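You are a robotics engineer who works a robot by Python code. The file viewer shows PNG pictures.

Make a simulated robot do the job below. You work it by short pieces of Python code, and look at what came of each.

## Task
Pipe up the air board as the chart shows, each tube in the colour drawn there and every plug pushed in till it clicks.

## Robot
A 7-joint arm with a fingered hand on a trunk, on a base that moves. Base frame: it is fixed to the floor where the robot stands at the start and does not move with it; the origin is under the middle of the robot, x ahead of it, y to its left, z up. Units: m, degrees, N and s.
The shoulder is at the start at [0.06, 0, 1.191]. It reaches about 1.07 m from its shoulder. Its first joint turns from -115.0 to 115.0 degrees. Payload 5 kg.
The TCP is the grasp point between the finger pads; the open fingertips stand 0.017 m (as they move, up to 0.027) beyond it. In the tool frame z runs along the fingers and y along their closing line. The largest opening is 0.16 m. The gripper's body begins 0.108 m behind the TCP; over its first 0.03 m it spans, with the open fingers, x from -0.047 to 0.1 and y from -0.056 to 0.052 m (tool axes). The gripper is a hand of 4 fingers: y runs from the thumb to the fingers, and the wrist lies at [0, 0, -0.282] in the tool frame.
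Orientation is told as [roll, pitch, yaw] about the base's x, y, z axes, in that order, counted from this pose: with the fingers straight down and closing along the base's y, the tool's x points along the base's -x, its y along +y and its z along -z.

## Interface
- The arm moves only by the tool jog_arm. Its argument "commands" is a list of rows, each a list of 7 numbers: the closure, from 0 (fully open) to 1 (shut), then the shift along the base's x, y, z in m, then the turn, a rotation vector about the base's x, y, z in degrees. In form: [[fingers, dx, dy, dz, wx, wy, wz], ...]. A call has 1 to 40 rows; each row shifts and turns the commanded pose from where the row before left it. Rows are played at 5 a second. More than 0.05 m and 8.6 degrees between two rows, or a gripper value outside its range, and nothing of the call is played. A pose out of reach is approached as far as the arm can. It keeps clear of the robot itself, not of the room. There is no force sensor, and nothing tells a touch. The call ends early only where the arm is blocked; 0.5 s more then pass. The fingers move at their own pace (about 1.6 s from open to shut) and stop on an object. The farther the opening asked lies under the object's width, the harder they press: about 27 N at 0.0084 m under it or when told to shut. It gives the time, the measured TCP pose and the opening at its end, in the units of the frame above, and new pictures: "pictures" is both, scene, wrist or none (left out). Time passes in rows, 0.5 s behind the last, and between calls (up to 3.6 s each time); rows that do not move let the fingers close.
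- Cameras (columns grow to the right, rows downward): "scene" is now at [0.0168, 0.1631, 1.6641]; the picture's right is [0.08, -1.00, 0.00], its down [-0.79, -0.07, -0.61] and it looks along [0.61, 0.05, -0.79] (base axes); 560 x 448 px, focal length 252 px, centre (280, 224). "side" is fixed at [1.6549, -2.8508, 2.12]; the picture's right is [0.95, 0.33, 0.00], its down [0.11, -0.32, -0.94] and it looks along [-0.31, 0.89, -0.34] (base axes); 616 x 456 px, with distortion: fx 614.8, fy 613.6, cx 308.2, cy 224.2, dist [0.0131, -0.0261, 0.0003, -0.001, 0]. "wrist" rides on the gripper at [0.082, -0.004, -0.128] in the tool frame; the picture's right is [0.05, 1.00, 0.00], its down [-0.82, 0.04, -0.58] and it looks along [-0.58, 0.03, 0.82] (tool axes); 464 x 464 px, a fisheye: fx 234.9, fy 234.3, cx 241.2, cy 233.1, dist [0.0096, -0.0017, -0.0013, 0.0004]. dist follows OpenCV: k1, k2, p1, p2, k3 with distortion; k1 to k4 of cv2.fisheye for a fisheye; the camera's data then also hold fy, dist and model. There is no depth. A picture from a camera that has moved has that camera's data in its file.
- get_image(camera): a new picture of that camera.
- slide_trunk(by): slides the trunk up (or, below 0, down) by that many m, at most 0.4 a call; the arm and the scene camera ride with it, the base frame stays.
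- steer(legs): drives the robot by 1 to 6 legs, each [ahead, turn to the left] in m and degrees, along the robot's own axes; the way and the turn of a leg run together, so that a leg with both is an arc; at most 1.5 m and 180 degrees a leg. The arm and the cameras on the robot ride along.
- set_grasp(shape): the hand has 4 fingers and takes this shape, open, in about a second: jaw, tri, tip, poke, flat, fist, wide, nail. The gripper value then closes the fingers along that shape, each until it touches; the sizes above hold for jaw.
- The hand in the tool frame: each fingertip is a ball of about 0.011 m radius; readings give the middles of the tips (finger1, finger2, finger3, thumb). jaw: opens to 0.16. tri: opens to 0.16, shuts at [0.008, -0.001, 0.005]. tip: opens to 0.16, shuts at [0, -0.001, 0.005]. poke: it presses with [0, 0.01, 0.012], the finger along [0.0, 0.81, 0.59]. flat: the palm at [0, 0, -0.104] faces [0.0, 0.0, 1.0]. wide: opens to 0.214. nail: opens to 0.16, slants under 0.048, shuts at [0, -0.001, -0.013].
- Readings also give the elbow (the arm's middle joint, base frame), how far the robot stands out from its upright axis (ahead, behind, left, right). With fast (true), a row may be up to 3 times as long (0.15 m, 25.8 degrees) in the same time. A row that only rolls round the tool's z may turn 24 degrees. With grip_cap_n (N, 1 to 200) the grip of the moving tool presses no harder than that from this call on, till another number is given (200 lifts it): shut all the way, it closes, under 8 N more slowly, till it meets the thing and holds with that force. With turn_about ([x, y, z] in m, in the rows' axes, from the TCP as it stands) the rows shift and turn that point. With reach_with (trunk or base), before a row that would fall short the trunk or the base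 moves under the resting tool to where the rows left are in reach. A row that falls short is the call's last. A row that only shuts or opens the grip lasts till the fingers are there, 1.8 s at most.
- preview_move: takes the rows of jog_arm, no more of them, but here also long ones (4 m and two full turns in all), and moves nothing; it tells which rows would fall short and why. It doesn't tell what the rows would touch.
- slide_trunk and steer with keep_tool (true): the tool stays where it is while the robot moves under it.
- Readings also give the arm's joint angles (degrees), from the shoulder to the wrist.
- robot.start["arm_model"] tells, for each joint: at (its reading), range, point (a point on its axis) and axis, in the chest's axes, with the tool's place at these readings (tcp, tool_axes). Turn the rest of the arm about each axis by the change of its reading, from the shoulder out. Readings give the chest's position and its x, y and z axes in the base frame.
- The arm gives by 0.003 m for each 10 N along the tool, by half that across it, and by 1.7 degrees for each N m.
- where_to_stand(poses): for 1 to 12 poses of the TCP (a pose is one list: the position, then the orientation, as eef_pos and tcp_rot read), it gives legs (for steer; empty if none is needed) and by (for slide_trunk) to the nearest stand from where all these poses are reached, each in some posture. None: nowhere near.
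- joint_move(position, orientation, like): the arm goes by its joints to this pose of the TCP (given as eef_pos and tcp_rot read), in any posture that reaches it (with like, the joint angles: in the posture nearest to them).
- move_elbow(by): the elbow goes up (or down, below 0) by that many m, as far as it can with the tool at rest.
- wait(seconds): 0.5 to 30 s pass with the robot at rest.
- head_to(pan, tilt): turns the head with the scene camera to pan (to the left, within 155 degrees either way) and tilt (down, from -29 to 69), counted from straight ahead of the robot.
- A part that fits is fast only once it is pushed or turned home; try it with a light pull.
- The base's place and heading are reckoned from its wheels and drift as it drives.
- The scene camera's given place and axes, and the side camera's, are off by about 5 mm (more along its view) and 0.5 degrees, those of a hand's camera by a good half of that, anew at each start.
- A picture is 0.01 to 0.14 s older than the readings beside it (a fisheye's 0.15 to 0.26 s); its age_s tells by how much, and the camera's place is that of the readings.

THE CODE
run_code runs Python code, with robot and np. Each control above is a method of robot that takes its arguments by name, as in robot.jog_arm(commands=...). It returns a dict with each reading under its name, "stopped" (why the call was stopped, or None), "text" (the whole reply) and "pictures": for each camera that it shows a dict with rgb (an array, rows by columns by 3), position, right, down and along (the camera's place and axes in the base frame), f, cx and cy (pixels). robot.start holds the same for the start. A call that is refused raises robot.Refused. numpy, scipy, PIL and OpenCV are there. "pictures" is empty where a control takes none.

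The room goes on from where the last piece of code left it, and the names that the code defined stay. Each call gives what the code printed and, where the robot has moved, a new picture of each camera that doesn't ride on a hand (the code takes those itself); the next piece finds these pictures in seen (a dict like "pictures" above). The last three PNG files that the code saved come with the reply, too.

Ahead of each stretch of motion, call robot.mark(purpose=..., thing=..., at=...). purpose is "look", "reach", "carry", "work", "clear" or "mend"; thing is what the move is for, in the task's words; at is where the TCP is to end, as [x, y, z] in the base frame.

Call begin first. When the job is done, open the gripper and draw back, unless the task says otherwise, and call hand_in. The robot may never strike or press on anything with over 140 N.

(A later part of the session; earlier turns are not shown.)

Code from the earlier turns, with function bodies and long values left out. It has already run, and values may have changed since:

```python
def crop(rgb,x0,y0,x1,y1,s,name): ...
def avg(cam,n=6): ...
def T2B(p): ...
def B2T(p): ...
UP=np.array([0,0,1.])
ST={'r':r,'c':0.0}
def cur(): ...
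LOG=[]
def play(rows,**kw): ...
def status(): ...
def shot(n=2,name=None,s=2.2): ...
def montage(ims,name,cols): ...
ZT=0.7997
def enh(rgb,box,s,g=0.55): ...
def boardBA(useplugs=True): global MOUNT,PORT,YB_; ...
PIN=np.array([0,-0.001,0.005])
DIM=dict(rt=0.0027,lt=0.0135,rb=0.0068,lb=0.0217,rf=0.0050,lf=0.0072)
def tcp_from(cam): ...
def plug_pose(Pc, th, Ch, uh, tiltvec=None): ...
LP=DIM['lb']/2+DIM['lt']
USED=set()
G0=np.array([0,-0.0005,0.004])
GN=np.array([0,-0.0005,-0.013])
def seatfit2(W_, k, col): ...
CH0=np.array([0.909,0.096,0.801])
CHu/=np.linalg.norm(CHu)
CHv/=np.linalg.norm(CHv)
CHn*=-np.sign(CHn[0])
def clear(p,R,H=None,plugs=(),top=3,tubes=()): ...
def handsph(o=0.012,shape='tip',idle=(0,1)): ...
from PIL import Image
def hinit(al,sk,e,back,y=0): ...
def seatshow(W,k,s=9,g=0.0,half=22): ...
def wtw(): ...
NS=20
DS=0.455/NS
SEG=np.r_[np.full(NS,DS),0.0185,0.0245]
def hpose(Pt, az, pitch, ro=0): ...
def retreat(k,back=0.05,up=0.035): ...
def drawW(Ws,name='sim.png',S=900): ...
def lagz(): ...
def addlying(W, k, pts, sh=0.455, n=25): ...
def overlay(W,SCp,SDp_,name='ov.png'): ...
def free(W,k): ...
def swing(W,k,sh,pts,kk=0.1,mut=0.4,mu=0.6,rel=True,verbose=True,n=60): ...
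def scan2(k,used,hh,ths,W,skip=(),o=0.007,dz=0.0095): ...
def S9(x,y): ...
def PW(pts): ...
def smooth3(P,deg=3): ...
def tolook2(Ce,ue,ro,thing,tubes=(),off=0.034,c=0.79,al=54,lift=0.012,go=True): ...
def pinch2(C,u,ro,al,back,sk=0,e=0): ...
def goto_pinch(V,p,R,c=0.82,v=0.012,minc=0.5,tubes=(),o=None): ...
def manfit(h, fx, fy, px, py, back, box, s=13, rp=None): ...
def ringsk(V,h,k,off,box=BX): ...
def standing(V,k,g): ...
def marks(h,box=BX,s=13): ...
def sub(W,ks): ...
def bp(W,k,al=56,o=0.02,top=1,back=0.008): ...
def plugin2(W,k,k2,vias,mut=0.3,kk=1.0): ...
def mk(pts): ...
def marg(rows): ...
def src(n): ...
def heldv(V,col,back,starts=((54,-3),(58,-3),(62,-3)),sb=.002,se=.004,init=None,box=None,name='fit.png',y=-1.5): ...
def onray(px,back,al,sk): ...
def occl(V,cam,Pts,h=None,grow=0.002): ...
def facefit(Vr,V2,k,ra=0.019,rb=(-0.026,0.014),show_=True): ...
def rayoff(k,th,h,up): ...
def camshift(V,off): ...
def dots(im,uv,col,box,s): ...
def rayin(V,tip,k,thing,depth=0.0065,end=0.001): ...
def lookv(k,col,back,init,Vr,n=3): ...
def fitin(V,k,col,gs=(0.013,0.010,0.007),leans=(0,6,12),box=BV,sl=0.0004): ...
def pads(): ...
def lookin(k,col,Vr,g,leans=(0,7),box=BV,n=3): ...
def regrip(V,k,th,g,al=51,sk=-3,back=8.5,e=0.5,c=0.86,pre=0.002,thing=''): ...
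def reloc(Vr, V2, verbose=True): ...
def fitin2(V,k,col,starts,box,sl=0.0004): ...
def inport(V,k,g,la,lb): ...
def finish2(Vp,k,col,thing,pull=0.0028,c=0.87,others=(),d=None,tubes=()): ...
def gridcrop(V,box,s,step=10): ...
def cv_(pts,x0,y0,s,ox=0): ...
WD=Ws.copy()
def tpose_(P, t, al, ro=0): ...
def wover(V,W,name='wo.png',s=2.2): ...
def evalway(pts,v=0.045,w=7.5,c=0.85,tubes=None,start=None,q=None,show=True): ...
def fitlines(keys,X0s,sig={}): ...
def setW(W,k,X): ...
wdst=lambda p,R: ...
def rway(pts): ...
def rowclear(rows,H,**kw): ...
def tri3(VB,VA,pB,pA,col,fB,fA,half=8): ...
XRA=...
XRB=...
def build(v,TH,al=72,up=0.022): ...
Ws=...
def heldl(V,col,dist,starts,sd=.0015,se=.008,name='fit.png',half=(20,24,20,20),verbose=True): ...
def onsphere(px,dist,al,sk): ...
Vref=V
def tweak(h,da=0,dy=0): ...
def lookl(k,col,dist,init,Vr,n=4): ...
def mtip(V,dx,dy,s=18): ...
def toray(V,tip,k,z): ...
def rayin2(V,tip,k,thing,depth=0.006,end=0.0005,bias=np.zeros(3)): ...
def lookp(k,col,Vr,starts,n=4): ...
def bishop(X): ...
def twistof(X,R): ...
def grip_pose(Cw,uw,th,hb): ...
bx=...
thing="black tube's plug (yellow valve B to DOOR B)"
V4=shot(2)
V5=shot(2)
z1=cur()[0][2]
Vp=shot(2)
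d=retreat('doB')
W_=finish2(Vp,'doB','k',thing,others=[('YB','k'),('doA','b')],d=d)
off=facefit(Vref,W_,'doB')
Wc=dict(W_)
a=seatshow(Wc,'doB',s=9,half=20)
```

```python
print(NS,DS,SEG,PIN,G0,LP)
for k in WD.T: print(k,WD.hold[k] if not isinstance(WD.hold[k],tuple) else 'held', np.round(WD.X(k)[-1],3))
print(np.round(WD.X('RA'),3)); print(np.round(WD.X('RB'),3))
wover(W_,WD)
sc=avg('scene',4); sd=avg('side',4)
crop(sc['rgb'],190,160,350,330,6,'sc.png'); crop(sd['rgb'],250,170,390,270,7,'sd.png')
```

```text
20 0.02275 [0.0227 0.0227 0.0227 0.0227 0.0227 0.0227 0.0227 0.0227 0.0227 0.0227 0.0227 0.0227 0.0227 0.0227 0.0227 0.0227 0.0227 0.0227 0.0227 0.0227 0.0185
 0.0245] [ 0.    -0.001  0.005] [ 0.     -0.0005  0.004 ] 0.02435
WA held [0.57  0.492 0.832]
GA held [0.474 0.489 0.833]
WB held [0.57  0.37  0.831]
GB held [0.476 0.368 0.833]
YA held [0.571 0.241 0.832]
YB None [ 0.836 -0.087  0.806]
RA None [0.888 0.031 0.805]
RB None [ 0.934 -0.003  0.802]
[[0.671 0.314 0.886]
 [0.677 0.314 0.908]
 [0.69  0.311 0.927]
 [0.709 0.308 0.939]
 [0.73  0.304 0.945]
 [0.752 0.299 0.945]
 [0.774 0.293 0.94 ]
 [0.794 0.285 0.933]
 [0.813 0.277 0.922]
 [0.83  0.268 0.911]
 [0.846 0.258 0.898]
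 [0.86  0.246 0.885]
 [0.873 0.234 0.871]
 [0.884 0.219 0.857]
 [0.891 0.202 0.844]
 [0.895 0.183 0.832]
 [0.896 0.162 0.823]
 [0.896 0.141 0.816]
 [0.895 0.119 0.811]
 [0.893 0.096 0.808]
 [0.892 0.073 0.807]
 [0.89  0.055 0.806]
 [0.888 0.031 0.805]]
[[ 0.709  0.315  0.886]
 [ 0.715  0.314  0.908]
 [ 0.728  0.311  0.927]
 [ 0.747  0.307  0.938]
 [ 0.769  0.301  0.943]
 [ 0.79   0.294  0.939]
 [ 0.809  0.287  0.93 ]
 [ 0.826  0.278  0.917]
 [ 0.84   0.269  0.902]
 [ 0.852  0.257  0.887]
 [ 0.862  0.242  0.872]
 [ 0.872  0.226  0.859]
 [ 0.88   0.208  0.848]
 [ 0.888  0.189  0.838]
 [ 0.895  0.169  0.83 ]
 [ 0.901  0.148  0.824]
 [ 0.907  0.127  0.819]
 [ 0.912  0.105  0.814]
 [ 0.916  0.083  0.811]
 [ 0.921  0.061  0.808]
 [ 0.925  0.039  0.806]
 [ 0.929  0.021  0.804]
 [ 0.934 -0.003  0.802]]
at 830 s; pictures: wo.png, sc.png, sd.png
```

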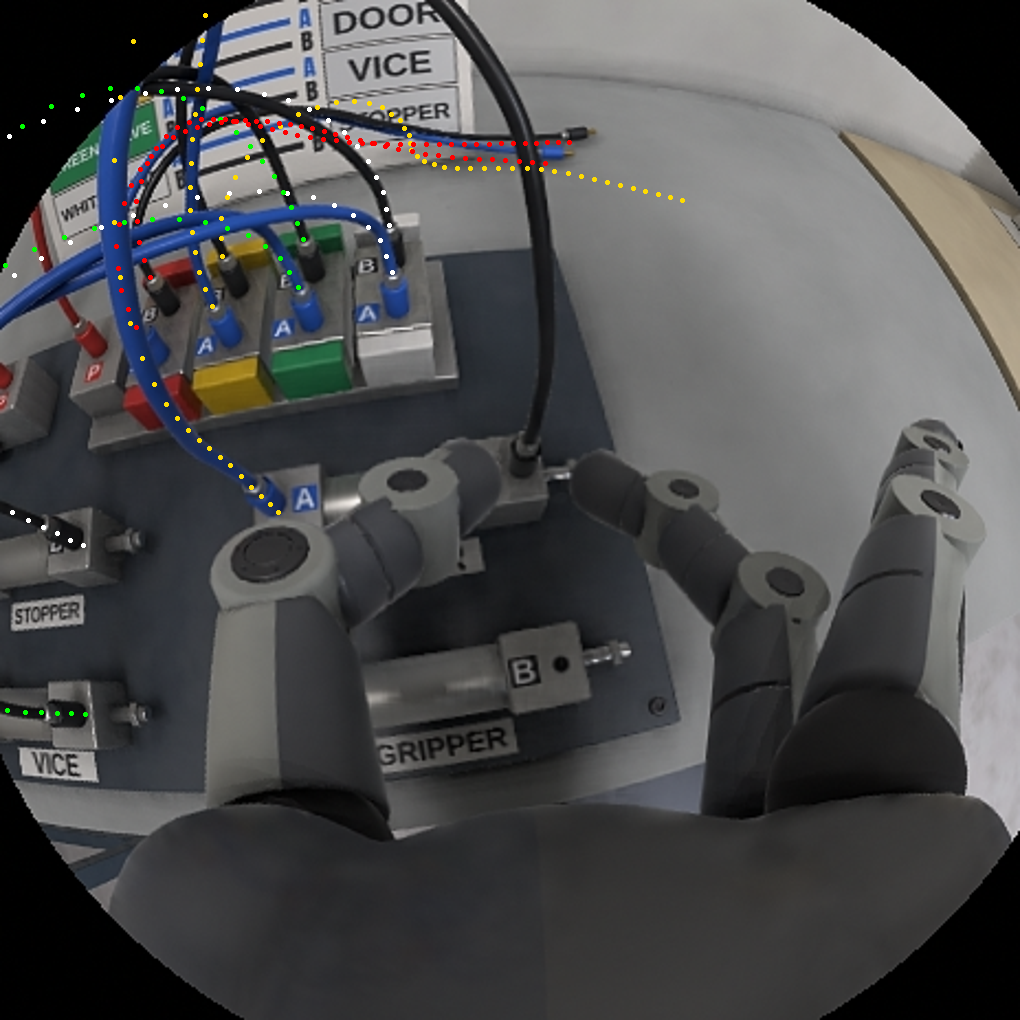

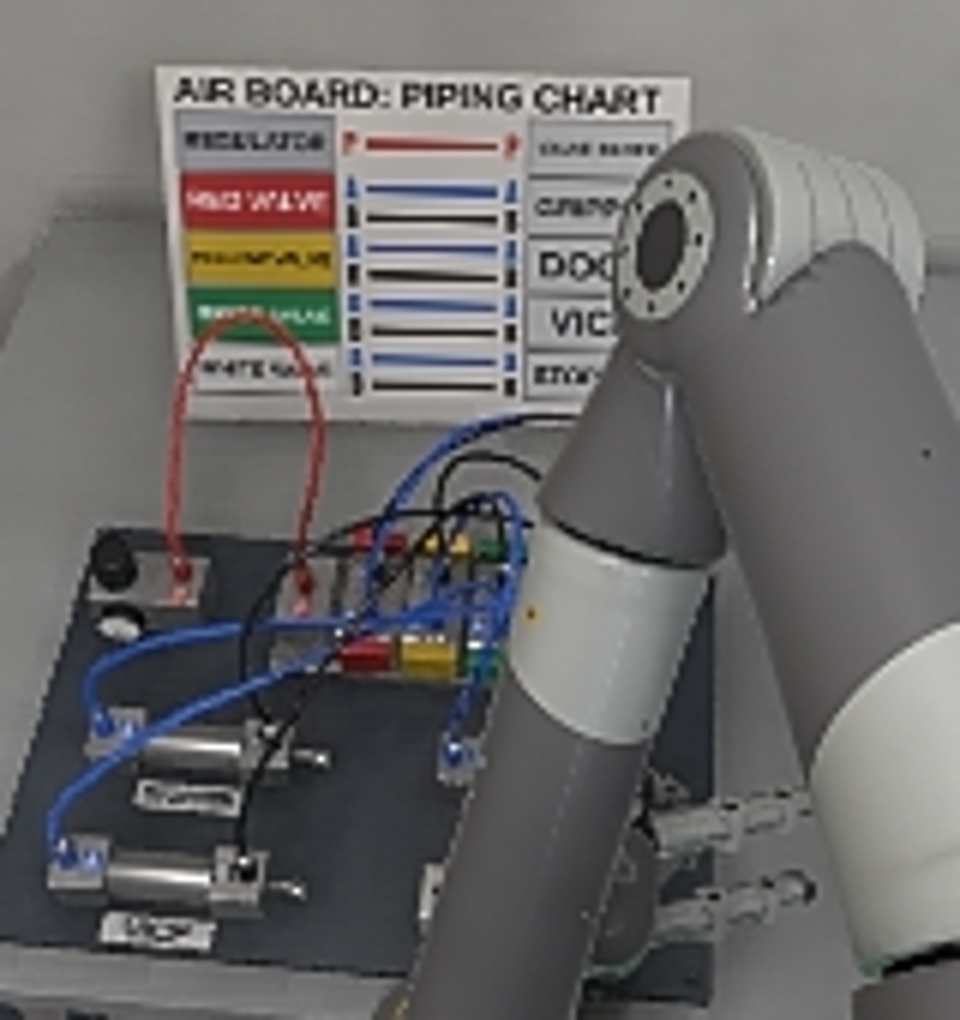

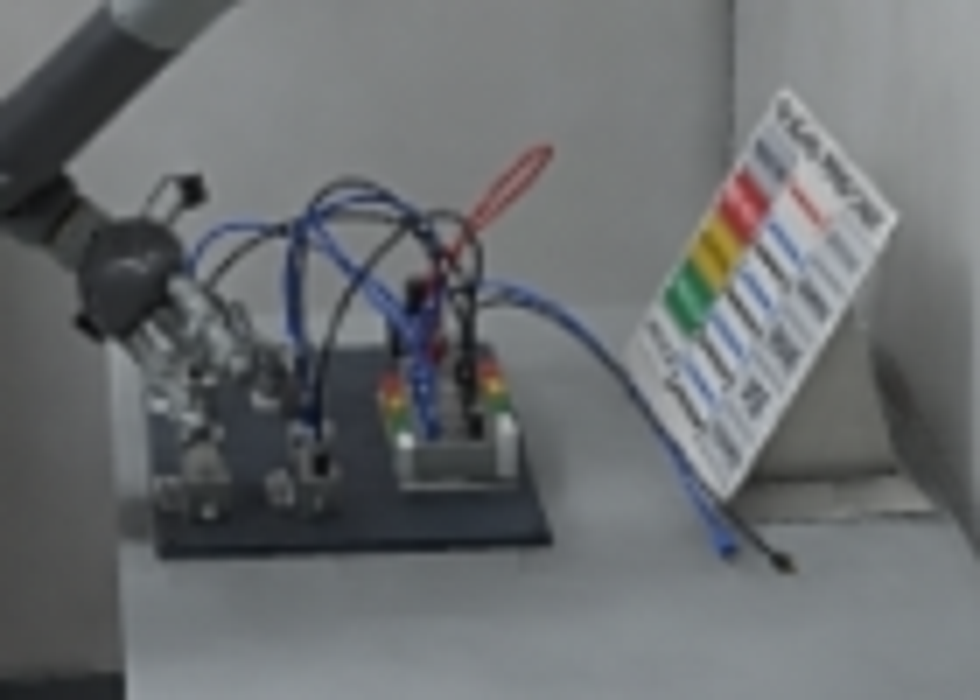

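```python
Wd=shot(8); Wd['cam']=W_['cam']
enh_=enh(Wd['rgb'],[50,25,170,145],9,.7); Image.fromarray(np.array(enh_)).save('a.png')
enh_=enh(Wd['rgb'],[140,30,280,90],9,.7); Image.fromarray(np.array(enh_)).save('b.png')
print(np.round(XRA[::4],4)); print(np.round(XRB[::4],4)); print(CH0,CHu,CHv,CHn)
```

```text
[[0.8943 0.0915 0.8189]
 [0.8959 0.0844 0.8172]
 [0.8975 0.077  0.8154]
 [0.8993 0.0691 0.8133]
 [0.9011 0.0609 0.8114]]
[[0.9109 0.0853 0.8207]
 [0.9142 0.0783 0.8186]
 [0.9174 0.0709 0.8167]
 [0.9208 0.0631 0.8149]
 [0.924  0.0548 0.8132]
 [0.9275 0.046  0.8116]
 [0.9313 0.0366 0.81  ]
 [0.935  0.0267 0.8088]]
[0.909 0.096 0.801] [-0.0736  0.9973  0.    ] [0.4897 0.0361 0.8712] [-0.8688 -0.0641  0.491 ]
at 830 s; pictures: a.png, b.png
```

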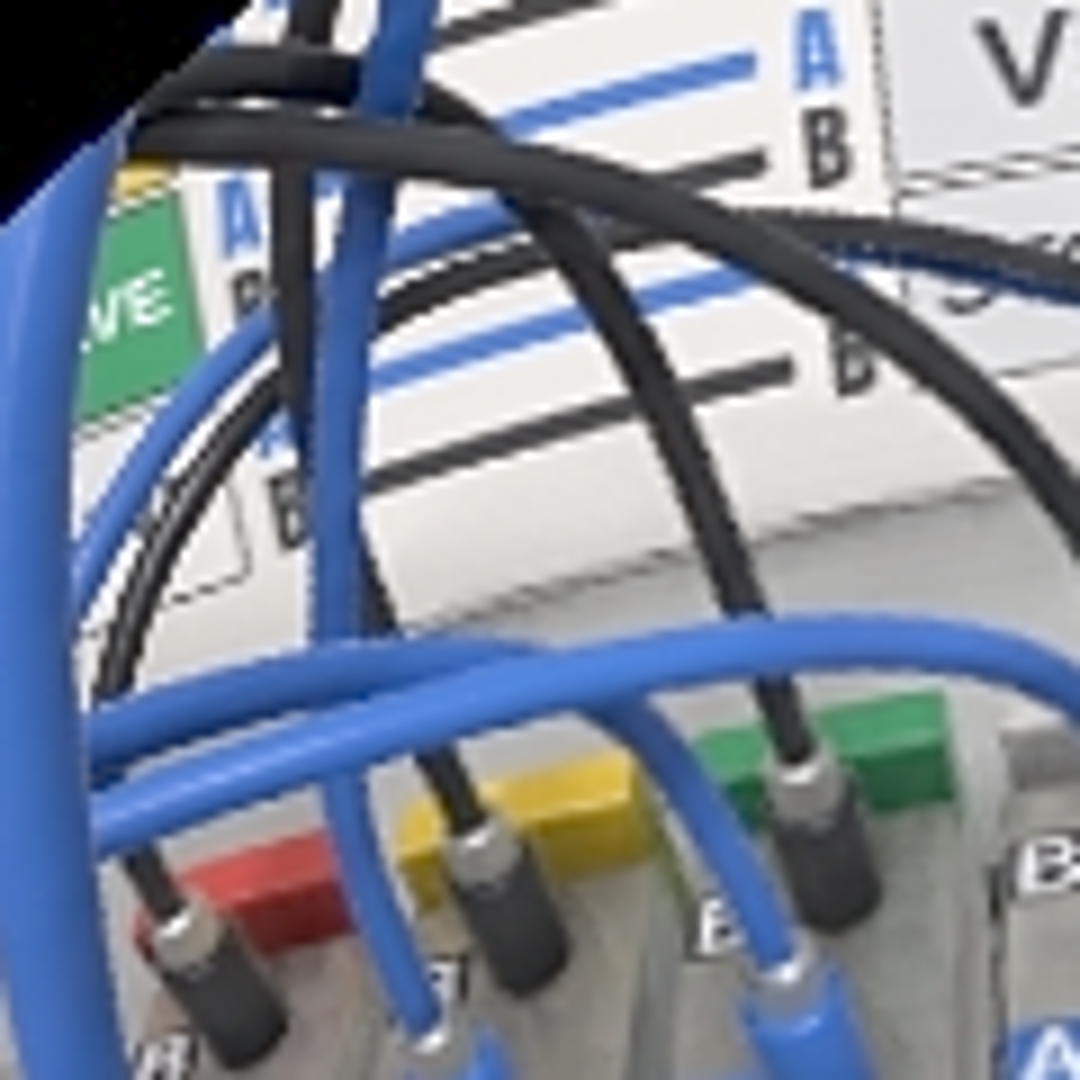

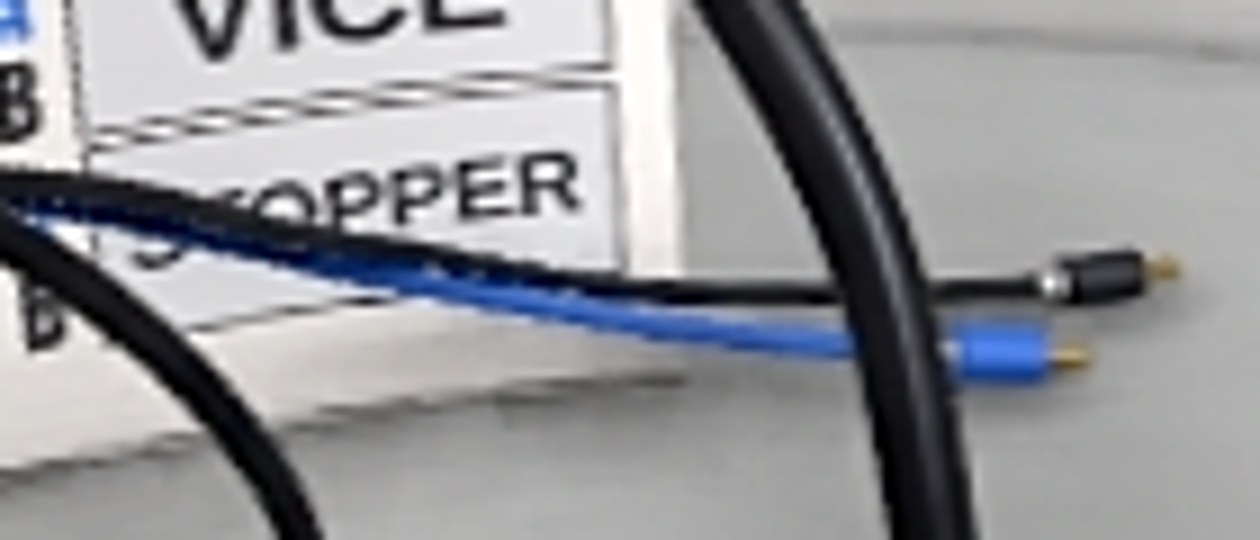

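```python
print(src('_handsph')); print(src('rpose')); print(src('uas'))
nm,X,r=handsph(0.006)
for n_,x,r_ in zip(nm,X,r): 
    if x[2]>-0.05: print(n_,np.round(x*1e3,1),r_)
```

```text
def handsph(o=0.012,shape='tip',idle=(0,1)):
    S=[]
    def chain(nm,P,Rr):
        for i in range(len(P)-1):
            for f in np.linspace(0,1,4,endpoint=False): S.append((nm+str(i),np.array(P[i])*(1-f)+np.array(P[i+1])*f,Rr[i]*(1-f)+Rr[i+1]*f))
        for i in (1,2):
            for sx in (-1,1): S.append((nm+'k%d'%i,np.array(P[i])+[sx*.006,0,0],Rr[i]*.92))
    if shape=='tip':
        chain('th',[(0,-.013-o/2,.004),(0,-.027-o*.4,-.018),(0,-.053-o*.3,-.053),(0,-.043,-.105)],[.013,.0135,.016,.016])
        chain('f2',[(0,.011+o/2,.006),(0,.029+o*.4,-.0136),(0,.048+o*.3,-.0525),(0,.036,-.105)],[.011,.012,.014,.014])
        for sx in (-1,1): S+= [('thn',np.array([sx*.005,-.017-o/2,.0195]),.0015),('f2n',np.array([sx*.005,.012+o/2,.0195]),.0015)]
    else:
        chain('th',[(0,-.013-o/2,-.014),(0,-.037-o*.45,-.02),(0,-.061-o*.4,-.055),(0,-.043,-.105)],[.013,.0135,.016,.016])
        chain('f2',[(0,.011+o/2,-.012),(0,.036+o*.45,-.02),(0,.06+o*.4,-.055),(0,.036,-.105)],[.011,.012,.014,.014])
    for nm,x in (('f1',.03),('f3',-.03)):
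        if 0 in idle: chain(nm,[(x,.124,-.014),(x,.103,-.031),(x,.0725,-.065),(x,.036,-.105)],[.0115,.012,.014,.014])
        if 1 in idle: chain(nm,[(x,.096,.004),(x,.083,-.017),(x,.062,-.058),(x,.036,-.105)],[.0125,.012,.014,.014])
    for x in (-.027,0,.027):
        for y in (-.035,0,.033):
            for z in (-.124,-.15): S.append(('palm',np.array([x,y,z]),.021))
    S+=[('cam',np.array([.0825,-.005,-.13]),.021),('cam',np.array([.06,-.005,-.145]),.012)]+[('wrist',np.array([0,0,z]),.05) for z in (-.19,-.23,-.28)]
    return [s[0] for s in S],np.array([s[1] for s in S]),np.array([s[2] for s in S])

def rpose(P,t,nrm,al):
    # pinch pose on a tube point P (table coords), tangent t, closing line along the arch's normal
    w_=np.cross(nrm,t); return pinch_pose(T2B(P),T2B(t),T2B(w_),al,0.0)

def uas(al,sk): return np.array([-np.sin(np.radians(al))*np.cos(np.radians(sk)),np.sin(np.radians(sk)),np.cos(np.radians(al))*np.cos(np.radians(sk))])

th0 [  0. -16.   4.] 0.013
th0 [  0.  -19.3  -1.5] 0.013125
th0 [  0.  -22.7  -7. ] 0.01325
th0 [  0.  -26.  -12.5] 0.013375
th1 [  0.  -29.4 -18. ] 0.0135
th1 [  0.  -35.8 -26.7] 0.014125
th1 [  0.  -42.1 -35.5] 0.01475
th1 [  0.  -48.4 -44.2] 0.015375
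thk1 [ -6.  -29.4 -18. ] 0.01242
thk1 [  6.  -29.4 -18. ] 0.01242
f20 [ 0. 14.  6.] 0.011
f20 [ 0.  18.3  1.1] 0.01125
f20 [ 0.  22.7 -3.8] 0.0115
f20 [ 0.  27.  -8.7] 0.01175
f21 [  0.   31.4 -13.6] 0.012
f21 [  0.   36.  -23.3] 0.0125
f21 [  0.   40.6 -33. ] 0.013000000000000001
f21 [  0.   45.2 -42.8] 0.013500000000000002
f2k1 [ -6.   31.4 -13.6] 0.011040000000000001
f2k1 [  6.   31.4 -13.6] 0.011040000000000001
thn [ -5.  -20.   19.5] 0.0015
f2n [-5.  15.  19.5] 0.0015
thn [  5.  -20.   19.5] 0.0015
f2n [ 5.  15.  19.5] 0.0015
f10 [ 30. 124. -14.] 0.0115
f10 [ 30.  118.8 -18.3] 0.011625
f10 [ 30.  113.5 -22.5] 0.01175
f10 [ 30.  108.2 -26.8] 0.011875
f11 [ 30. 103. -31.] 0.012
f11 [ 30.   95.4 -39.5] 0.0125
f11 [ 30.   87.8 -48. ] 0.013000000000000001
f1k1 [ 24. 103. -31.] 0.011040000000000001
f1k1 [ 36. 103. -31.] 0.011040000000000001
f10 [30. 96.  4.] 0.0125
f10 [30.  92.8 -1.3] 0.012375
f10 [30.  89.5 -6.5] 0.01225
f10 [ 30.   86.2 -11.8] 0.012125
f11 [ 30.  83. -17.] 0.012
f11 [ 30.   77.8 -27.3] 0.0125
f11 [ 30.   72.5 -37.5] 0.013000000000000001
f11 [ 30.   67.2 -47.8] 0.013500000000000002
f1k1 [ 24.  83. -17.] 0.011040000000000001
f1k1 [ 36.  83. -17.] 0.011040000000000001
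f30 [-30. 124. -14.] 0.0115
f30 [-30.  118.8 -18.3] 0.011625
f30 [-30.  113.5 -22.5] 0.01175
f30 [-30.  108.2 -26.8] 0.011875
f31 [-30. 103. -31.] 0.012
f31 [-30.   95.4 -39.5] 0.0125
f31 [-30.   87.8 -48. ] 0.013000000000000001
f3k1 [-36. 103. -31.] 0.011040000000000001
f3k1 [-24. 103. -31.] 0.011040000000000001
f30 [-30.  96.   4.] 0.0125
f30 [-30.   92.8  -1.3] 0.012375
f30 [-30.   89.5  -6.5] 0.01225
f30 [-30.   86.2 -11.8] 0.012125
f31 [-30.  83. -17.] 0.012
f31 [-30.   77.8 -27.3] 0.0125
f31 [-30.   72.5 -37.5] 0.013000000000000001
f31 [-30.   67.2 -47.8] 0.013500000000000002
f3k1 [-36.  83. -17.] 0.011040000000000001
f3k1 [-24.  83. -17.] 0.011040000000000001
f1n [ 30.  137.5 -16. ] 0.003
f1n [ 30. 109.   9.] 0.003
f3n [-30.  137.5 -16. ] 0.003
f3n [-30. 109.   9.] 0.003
at 830 s; pictures: none, as the robot has not moved
```

```python
import time
print([k for k in Ws.T], [k for k in Ws.T if Ws.hold[k] is not None])
WE=WD.copy(); WE.T['YB']=Ws.T['YB'].copy()
t0=time.time(); WE.plugged('YB','doB'); WE.relax(); print(time.time()-t0)
for k in WE.T: X=WE.X(k); print(k,'top',np.round(X[X[:,2].argmax()],3))
wover(W_,WE); drawW([WE])
hb=hinit(53,-3,0.8,7.5,0)
for th in (10,0,-10,-20,-30,-40,-50,-60):
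    p,R=plug_pose(PORT['grA']+UP*(DIM['lb']/2),th,*hb); print(th,clear(p,R,handsph(0.014),plugs=USED|{'grB'},top=3), 'wd %.2f'%wdst(p,R))
for th in (10,0,-10,-20,-30,-40,-50,-60):
    p,R=plug_pose(PORT['grB']+UP*(DIM['lb']/2),th,*hb); print(th,clear(p,R,handsph(0.014),plugs=USED,top=3), 'wd %.2f'%wdst(p,R))
```

```text
['WB', 'GB', 'YA', 'YB'] ['WB', 'GB', 'YA', 'YB']
13.301785945892334
WA top [0.6   0.331 0.99 ]
GA top [0.587 0.34  0.999]
WB top [0.614 0.308 1.033]
GB top [0.619 0.283 1.034]
YA top [0.61  0.21  1.068]
YB top [0.637 0.188 1.055]
RA top [0.758 0.278 0.965]
RB top [0.774 0.28  0.957]
10 [(-13.7, 'grBh', 'f30'), (-9.7, 'grbar', 'f30'), (-9.2, 'plug grB', 'f30')] wd 0.41
0 [(-13.7, 'grBh', 'f30'), (-8.8, 'grbar', 'f30'), (-7.8, 'plug grB', 'f10')] wd 0.43
-10 [(0.3, 'plug grB', 'f10'), (1.9, 'grBh', 'f30'), (3.9, 'grAh', 'f2n')] wd 0.45
-20 [(3.9, 'grAh', 'f2n'), (7.9, 'grbar', 'f2n'), (13.3, 'plug grB', 'f1n')] wd 0.48
-30 [(3.9, 'grAh', 'f2n'), (7.9, 'grbar', 'f2n'), (27.4, 'plate', 'f30')] wd 0.51
-40 [(2.5, 'grAh', 'thn'), (7.9, 'grbar', 'f2n'), (31.8, 'plug viB', 'th2')] wd 0.54
-50 [(3.8, 'grAh', 'th0'), (7.9, 'grbar', 'f2n'), (24.5, 'plug viB', 'th2')] wd 0.57
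-60 [(3.6, 'grAh', 'th0'), (7.9, 'grbar', 'f2n'), (10.5, 'plug viB', 'palm')] wd 0.60
10 [(1.6, 'grBh', 'thn'), (5.6, 'grbar', 'thn'), (17.4, 'grrod', 'f2n')] wd 0.36
0 [(1.6, 'grBh', 'thn'), (5.6, 'grbar', 'thn'), (16.4, 'grrod', 'f2n')] wd 0.37
-10 [(1.6, 'grBh', 'thn'), (5.6, 'grbar', 'thn'), (15.9, 'grrod', 'f2n')] wd 0.39
-20 [(1.6, 'grBh', 'thn'), (6.2, 'grbar', 'thn'), (15.9, 'grrod', 'f2n')] wd 0.41
-30 [(1.8, 'grBh', 'thn'), (7.6, 'grbar', 'th0'), (15.9, 'grrod', 'f2n')] wd 0.43
-40 [(3.1, 'grBh', 'thn'), (7.6, 'grbar', 'th0'), (15.9, 'grrod', 'f2n')] wd 0.46
-50 [(3.6, 'grBh', 'th0'), (7.7, 'grbar', 'th0'), (16.1, 'grrod', 'f2n')] wd 0.48
-60 [(3.6, 'grBh', 'th0'), (8.0, 'grbar', 'th0'), (16.8, 'grrod', 'f2n')] wd 0.51
at 830 s; pictures: wo.png, sim.png
```

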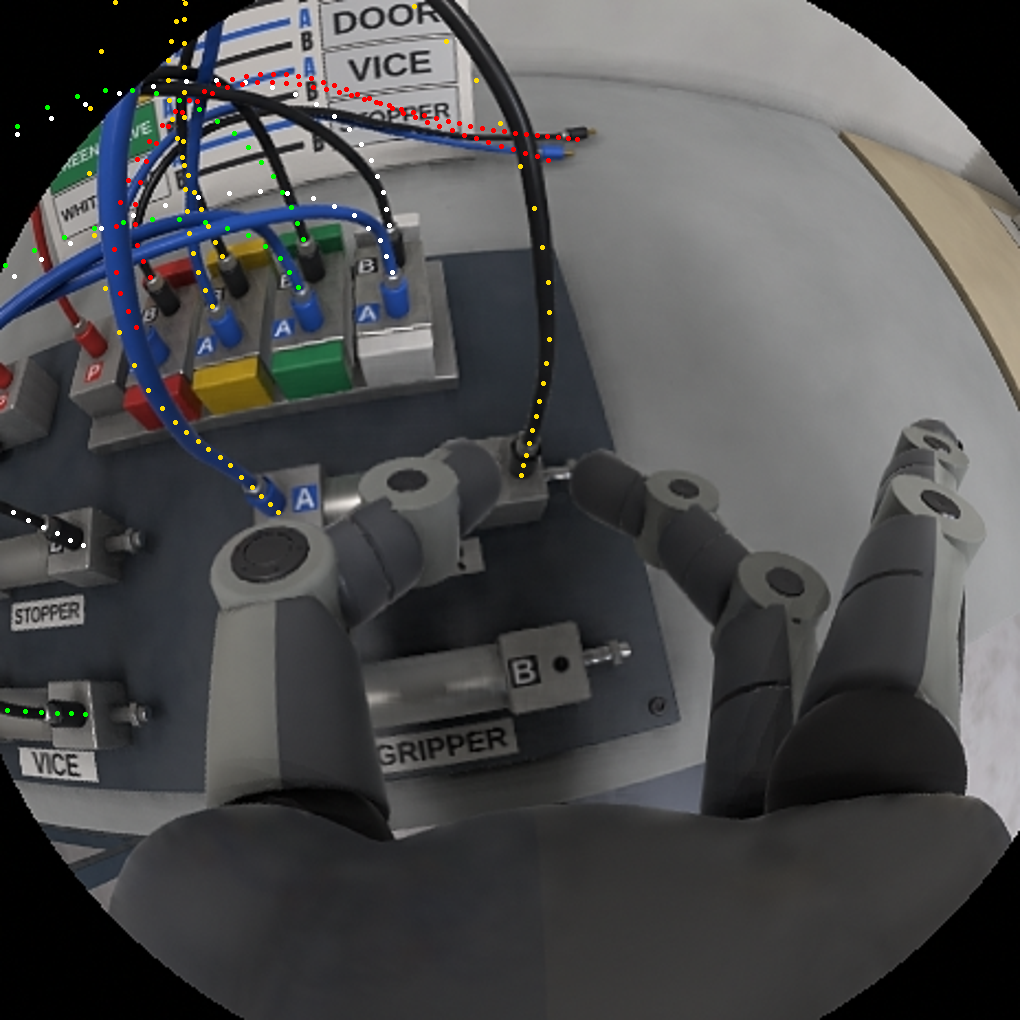

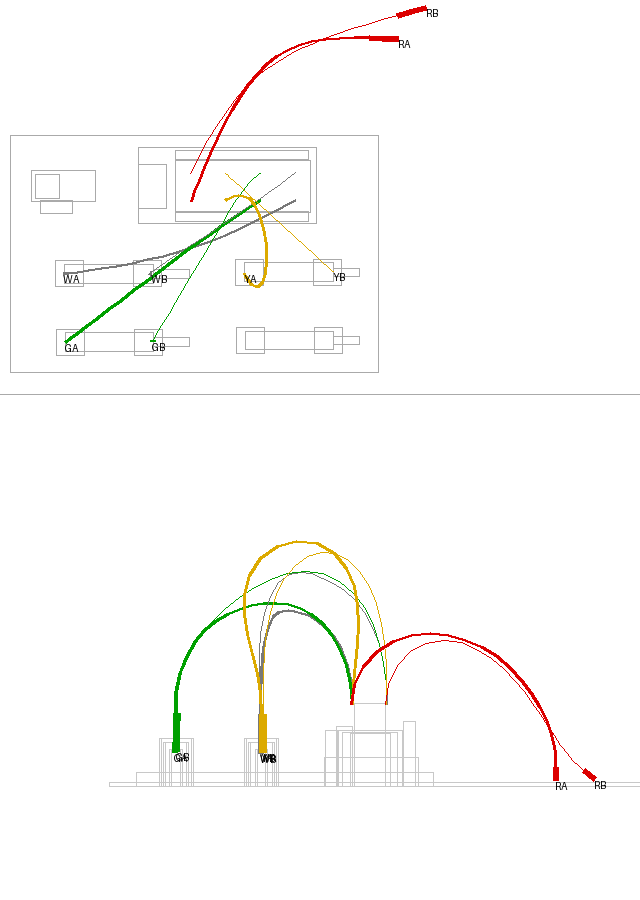

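```python
def onl(X,b):
    o=np.argsort(X[:,1]); return np.array([np.interp(b,X[o,1],X[o,0]),b,np.interp(b,X[o,1],X[o,2])])
def clr(p,R,H,names):
    c=clear(p,R,H,top=99); return [x for x in c if x[1] in names]
print(set(x[1] for x in clear(*cur(),handsph(),top=99)))
H=handsph(0.014)
for b in (0.065,0.075):
    P=onl(XRB,b); print('b',b,P); P[2]=max(P[2]-0.0005,ZT+0.0175)
    for az in (-75,-85,-95,-105):
        for pit in (90,80,70):
            for ro in (0,-6,6):
                p,R=hpose(P,az,pit,ro); c=clr(p,R,H,('chart','table','bench')); 
                if ro==0 or pit==80: print(az,pit,ro,c[:2],'wd %.3f'%wdst(p,R))
```

```text
{'dorod', 'rcaps', 'stbar', 'vibar', 'viBh', 'Pblock', 'grbar', 'viAh', 'gauge', 'doBh', 'virod', 'table', 'grBh', 'dobar', 'mani', 'valves', 'strod', 'stAh', 'grrod', 'plate', 'reg', 'chart', 'grAh', 'doAh', 'stBh', 'bench', 'knob', 'fcaps'}
b 0.065 [0.9198 0.065  0.8154]
-75 90 0 [(-34.1, 'chart', 'f1k1'), (1.5, 'table', 'thn')] wd 0.798
-75 80 0 [(-39.7, 'chart', 'f1k1'), (0.8, 'table', 'f10')] wd 0.794
-75 80 -6 [(-44.8, 'chart', 'f1k1'), (-8.1, 'table', 'f10')] wd 0.817
-75 80 6 [(-34.5, 'chart', 'f1k1'), (-1.2, 'table', 'thn')] wd 0.772
-75 70 0 [(-45.3, 'chart', 'f11'), (-4.3, 'table', 'f10')] wd 0.796
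-85 90 0 [(-18.2, 'chart', 'f1k2'), (1.5, 'table', 'thn')] wd 0.798
-85 80 0 [(-29.8, 'chart', 'f1k2'), (0.8, 'table', 'f10')] wd 0.802
-85 80 -6 [(-33.5, 'chart', 'f1k2'), (-8.1, 'table', 'f10')] wd 0.825
-85 80 6 [(-26.2, 'chart', 'f1k2'), (-1.2, 'table', 'thn')] wd 0.780
-85 70 0 [(-39.9, 'chart', 'f1k2'), (-4.3, 'table', 'f10')] wd 0.812
-95 90 0 [(-6.6, 'chart', 'f1k2'), (1.5, 'table', 'thn')] wd 0.798
-95 80 0 [(-18.3, 'chart', 'f12'), (0.8, 'table', 'f10')] wd 0.810
-95 80 -6 [(-21.6, 'chart', 'f12'), (-8.1, 'table', 'f10')] wd 0.832
-95 80 6 [(-16.4, 'chart', 'f12'), (-1.2, 'table', 'thn')] wd 0.789
-95 70 0 [(-31.6, 'chart', 'f12'), (-4.3, 'table', 'f10')] wd 0.828
-105 90 0 [(1.5, 'table', 'thn'), (4.2, 'chart', 'f12')] wd 0.798
-105 80 0 [(-12.0, 'chart', 'f12'), (0.8, 'table', 'f10')] wd 0.818
-105 80 -6 [(-12.2, 'chart', 'f12'), (-8.1, 'table', 'f10')] wd 0.839
-105 80 6 [(-10.2, 'chart', 'f12'), (-1.2, 'table', 'thn')] wd 0.798
-105 70 0 [(-26.3, 'chart', 'f12'), (-4.3, 'table', 'f10')] wd 0.842
b 0.075 [0.9156 0.075  0.8179]
-75 90 0 [(-44.4, 'chart', 'f1k1'), (1.7, 'table', 'thn')] wd 0.795
-75 80 0 [(-50.0, 'chart', 'f1k1'), (1.0, 'table', 'f10')] wd 0.792
-75 80 -6 [(-55.1, 'chart', 'f1k1'), (-7.9, 'table', 'f10')] wd 0.814
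-75 80 6 [(-44.8, 'chart', 'f1k1'), (-1.0, 'table', 'thn')] wd 0.770
-75 70 0 [(-54.4, 'chart', 'f1k1'), (-4.1, 'table', 'f10')] wd 0.795
-85 90 0 [(-28.4, 'chart', 'f1k2'), (1.7, 'table', 'thn')] wd 0.795
-85 80 0 [(-40.1, 'chart', 'f1k2'), (1.0, 'table', 'f10')] wd 0.800
-85 80 -6 [(-43.8, 'chart', 'f1k2'), (-7.9, 'table', 'f10')] wd 0.822
-85 80 6 [(-35.3, 'chart', 'f1k2'), (-1.0, 'table', 'thn')] wd 0.778
-85 70 0 [(-46.3, 'chart', 'f1k2'), (-4.1, 'table', 'f10')] wd 0.810
-95 90 0 [(-16.9, 'chart', 'f1k2'), (1.7, 'table', 'thn')] wd 0.795
-95 80 0 [(-27.1, 'chart', 'f1k2'), (1.0, 'table', 'f10')] wd 0.808
-95 80 -6 [(-30.3, 'chart', 'f12'), (-7.9, 'table', 'f10')] wd 0.830
-95 80 6 [(-24.7, 'chart', 'f1k2'), (-1.0, 'table', 'thn')] wd 0.787
-95 70 0 [(-37.1, 'chart', 'f12'), (-4.1, 'table', 'f10')] wd 0.826
-105 90 0 [(-4.7, 'chart', 'f1k2'), (1.7, 'table', 'thn')] wd 0.795
-105 80 0 [(-18.2, 'chart', 'f12'), (1.0, 'table', 'f10')] wd 0.816
-105 80 -6 [(-22.2, 'chart', 'f12'), (-7.9, 'table', 'f10')] wd 0.836
-105 80 6 [(-17.6, 'chart', 'f12'), (-1.0, 'table', 'thn')] wd 0.796
-105 70 0 [(-30.7, 'chart', 'f12'), (-4.1, 'table', 'f10')] wd 0.841
at 830 s; pictures: none, as the robot has not moved
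```

```python
import types
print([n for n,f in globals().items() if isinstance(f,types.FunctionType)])
H=handsph(0.014)
for b in (0.065,0.075):
    P=onl(XRB,b); P[2]=max(P[2]-0.0005,ZT+0.0175); print('b',b,P)
    for az in (-60,-70,-80,-90):
        for pit in (90,80,70):
            for ro in (0,):
                p,R=hpose(P,az,pit,ro); R=R@np.diag([-1.,-1,1]); p=T2B(P)-R@PIN; c=clr(p,R,H,('chart','table','bench','plate')); 
                print(az,pit,ro,c[:2],'wd %.3f'%wdst(p,R))
```

```text
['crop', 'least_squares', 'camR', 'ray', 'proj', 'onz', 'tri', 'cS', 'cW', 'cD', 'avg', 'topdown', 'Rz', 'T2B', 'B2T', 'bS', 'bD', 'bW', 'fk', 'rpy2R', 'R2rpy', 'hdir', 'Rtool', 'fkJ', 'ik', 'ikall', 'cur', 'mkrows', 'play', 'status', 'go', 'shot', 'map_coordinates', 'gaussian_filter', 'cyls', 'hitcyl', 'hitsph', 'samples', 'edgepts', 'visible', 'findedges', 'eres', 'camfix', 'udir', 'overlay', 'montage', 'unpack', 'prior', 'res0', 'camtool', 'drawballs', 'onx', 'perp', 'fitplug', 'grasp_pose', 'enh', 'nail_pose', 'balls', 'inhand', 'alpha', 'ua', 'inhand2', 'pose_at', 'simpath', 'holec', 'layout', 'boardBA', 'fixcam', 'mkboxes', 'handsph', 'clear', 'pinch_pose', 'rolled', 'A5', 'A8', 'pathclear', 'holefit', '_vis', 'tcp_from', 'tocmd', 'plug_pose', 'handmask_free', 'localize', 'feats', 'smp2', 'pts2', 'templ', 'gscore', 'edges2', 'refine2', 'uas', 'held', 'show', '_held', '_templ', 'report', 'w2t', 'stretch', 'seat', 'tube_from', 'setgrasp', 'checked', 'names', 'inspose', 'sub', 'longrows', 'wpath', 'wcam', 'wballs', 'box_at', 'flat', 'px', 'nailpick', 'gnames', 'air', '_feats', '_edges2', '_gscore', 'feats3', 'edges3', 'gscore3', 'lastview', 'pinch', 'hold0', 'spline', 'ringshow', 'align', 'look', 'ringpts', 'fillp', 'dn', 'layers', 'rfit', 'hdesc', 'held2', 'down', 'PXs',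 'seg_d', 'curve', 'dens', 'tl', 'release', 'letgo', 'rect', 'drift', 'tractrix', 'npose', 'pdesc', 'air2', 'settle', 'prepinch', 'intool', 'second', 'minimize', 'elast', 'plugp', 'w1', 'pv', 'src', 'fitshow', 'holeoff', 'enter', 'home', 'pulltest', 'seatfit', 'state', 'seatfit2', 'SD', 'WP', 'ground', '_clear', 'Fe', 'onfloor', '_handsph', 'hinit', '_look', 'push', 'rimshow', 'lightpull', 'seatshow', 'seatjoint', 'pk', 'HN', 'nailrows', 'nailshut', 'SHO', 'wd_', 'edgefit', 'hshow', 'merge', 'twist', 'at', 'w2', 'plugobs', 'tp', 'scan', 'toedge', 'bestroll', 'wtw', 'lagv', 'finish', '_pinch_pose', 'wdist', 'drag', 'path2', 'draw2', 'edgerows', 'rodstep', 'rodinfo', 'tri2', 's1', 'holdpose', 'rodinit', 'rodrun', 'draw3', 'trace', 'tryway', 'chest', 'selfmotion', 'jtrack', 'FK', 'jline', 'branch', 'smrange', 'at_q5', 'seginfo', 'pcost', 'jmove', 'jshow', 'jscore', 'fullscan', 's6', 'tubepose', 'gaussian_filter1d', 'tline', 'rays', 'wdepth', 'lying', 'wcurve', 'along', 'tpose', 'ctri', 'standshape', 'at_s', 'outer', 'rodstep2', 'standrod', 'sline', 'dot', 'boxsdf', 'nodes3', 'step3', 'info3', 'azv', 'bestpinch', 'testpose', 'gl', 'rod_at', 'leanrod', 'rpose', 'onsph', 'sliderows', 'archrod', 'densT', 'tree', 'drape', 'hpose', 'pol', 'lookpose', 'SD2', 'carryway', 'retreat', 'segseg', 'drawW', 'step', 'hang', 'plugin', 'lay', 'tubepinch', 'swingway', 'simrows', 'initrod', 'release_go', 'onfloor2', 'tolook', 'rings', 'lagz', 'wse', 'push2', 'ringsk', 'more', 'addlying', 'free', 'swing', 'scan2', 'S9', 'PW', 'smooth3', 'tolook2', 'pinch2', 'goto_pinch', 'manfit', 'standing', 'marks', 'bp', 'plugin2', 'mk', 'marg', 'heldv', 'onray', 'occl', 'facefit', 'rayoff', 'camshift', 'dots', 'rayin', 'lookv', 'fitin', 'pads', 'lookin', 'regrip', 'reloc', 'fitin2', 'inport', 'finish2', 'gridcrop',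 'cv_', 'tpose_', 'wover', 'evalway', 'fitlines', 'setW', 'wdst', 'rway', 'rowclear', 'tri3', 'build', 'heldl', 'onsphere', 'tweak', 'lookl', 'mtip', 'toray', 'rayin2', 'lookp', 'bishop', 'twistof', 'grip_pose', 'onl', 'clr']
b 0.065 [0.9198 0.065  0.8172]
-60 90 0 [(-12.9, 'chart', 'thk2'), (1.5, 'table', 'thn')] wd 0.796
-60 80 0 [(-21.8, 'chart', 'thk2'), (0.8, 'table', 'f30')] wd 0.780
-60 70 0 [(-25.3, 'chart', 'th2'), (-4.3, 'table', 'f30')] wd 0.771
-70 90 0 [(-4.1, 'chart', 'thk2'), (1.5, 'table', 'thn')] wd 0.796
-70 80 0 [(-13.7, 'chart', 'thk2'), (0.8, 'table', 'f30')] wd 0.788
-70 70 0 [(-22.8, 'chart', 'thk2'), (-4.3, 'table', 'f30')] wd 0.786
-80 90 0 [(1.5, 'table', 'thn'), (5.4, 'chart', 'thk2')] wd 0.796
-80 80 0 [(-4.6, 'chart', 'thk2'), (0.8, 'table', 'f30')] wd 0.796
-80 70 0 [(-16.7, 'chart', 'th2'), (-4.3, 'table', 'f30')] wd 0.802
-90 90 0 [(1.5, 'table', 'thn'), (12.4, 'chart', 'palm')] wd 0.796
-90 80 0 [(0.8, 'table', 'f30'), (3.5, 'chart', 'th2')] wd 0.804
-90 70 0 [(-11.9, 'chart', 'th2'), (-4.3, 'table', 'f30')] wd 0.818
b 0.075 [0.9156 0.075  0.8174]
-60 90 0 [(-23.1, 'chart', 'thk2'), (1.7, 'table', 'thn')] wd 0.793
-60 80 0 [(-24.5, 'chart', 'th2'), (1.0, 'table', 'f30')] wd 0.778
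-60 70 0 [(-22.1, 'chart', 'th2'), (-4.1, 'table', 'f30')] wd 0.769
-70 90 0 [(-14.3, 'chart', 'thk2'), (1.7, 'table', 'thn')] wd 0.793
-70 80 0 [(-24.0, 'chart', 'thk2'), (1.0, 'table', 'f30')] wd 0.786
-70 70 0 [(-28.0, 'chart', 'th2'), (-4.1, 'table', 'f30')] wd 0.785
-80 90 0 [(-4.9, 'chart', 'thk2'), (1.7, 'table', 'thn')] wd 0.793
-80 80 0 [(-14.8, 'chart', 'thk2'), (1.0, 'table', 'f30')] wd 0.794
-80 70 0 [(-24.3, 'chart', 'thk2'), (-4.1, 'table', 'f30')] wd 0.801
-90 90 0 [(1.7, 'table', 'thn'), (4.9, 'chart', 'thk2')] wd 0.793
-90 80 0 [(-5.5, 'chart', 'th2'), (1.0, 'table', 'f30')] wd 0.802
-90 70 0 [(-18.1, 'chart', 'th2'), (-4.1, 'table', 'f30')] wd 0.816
at 830 s; pictures: none, as the robot has not moved
```

```python
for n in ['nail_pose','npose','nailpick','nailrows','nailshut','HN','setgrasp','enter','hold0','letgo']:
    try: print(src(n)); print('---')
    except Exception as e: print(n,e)
print(GN)
for t,p,R,e,r in LOG:
    T_=B2T(np.array(e))
    if t<420 and (T_[2]<0.83 or (0.86<T_[2]<0.93)): print(round(t,1),np.round(T_,3),'tilt %.0f'%np.degrees(np.arccos(-R[2,2])))
```

```text
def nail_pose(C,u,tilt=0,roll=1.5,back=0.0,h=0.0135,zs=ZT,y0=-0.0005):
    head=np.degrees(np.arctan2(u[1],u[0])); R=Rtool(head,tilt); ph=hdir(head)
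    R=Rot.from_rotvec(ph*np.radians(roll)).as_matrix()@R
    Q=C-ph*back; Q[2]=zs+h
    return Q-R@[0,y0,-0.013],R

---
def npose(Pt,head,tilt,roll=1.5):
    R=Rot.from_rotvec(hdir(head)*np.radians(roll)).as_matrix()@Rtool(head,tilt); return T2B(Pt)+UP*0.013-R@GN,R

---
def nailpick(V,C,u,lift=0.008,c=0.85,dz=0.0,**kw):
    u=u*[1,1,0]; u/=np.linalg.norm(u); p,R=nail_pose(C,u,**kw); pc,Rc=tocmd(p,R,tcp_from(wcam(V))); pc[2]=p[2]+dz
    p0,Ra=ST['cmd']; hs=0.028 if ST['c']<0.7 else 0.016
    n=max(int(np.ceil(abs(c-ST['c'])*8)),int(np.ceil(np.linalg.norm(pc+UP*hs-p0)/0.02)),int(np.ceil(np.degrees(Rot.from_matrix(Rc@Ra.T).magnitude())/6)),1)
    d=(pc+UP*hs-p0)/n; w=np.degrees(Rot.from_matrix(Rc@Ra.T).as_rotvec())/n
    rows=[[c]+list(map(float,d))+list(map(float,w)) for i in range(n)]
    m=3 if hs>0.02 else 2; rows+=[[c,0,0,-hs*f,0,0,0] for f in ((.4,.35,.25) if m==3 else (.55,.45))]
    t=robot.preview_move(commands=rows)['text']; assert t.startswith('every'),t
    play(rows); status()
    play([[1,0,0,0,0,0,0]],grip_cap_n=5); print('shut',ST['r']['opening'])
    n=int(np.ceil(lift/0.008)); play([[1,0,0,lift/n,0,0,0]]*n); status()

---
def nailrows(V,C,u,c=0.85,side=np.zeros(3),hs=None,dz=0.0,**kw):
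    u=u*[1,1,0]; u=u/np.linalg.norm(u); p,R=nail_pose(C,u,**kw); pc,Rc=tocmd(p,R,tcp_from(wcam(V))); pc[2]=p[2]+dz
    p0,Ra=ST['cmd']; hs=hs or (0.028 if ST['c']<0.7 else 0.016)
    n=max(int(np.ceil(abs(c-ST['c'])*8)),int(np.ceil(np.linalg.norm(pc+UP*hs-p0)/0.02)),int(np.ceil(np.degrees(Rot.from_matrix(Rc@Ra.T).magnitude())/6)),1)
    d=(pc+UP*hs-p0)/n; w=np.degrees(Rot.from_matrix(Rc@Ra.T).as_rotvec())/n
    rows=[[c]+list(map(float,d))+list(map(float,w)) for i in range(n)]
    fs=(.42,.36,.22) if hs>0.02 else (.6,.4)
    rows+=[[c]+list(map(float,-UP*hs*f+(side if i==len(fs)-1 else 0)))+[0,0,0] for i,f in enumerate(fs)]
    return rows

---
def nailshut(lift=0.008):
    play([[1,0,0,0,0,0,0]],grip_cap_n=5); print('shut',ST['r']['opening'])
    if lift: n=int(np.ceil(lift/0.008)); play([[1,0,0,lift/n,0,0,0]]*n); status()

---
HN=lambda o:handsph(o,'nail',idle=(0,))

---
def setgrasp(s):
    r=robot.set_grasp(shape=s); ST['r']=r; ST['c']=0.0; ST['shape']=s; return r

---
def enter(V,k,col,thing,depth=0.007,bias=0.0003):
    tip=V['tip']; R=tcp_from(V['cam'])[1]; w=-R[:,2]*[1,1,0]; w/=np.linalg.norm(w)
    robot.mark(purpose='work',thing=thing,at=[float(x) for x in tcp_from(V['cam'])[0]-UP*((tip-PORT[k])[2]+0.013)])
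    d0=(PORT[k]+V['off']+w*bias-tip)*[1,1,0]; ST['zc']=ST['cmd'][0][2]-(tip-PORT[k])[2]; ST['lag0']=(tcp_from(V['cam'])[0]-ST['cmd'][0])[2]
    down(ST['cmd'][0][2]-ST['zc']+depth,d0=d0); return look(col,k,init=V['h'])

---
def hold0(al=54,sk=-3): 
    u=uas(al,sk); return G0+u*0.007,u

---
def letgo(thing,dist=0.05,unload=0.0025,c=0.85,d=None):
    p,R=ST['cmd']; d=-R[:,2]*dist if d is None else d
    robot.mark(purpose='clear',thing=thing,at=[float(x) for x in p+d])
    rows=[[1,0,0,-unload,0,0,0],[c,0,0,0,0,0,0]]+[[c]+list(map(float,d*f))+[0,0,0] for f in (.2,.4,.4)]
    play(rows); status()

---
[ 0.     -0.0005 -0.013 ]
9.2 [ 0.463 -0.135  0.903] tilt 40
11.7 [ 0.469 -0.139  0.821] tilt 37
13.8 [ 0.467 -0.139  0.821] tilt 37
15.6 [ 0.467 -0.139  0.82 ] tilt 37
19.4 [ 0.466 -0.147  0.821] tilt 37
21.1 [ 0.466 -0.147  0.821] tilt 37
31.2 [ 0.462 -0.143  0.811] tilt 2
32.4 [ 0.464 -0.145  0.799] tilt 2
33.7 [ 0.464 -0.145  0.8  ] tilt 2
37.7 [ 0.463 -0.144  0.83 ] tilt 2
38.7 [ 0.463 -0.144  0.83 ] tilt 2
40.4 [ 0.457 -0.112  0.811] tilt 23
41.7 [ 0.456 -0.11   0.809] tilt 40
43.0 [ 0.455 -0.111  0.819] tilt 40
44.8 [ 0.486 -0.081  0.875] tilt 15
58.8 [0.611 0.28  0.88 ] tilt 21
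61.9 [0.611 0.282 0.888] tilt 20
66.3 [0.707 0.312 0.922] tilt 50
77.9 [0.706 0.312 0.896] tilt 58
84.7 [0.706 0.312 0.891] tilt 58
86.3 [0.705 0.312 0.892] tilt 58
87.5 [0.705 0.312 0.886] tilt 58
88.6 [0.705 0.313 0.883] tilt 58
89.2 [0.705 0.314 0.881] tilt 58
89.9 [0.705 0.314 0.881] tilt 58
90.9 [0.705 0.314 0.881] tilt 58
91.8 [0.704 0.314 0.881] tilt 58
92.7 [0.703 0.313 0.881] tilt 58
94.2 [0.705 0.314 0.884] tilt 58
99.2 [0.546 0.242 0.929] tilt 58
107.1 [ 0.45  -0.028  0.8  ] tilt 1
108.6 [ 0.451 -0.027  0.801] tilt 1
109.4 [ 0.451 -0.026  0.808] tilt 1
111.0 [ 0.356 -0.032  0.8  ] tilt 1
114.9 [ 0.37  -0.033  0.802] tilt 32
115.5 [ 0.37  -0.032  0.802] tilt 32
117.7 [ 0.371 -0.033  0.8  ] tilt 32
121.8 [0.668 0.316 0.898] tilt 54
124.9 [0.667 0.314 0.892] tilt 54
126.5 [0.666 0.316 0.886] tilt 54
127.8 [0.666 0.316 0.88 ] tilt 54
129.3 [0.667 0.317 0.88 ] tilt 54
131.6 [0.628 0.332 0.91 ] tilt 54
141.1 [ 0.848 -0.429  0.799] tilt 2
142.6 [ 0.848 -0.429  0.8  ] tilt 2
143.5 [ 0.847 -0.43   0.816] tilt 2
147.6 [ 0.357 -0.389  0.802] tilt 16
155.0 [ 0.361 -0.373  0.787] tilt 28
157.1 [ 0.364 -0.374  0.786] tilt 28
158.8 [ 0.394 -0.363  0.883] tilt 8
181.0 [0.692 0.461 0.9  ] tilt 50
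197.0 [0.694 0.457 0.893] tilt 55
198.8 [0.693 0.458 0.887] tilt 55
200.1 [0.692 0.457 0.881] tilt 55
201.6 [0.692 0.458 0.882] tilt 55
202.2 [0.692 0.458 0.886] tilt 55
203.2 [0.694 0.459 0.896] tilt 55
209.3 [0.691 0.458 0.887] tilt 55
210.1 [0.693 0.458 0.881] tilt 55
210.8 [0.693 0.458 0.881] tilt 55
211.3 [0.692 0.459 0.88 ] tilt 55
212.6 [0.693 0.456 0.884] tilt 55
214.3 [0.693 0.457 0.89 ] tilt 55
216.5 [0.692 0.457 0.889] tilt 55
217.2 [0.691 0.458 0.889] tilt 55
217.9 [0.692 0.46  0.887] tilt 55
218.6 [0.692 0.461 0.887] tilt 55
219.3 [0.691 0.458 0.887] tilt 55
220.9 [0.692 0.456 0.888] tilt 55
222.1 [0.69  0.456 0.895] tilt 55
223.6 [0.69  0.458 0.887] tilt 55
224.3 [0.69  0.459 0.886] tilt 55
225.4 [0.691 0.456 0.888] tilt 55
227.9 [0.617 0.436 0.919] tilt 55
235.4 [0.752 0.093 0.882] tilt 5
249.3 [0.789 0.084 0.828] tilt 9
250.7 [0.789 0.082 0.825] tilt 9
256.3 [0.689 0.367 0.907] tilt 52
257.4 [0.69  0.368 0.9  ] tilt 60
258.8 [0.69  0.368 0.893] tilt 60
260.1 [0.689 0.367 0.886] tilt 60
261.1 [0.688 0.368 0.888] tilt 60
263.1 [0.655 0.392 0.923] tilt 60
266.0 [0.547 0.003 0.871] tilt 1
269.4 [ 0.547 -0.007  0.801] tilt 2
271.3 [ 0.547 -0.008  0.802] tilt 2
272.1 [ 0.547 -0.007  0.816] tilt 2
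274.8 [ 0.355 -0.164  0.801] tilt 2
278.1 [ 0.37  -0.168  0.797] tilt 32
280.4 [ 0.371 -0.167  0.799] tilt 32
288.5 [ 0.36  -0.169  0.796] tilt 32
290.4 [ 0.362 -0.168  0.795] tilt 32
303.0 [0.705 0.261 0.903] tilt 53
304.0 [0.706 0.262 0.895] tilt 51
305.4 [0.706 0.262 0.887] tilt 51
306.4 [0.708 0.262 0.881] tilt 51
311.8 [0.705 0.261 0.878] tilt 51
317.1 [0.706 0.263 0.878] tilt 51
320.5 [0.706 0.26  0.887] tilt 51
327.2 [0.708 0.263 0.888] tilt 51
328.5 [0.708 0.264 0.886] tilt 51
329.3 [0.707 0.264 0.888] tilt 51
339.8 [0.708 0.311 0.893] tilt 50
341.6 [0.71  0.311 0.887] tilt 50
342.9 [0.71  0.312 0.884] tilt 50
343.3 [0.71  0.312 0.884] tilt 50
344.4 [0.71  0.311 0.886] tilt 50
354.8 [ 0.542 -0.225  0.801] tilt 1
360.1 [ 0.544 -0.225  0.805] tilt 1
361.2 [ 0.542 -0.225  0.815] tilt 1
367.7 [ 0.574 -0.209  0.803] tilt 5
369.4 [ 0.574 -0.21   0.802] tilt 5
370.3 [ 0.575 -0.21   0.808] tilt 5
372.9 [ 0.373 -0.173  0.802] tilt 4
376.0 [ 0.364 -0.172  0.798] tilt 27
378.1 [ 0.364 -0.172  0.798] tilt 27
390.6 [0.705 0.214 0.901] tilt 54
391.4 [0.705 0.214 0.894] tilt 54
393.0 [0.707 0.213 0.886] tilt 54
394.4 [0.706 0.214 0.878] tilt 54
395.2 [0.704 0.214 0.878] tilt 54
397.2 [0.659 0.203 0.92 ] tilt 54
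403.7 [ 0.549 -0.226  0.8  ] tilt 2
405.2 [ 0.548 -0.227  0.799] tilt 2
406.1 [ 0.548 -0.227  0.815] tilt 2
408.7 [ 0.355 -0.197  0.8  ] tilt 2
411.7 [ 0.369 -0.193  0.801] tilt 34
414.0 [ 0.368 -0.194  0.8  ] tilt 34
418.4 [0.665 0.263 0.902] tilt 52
at 830 s; pictures: none, as the robot has not moved
```

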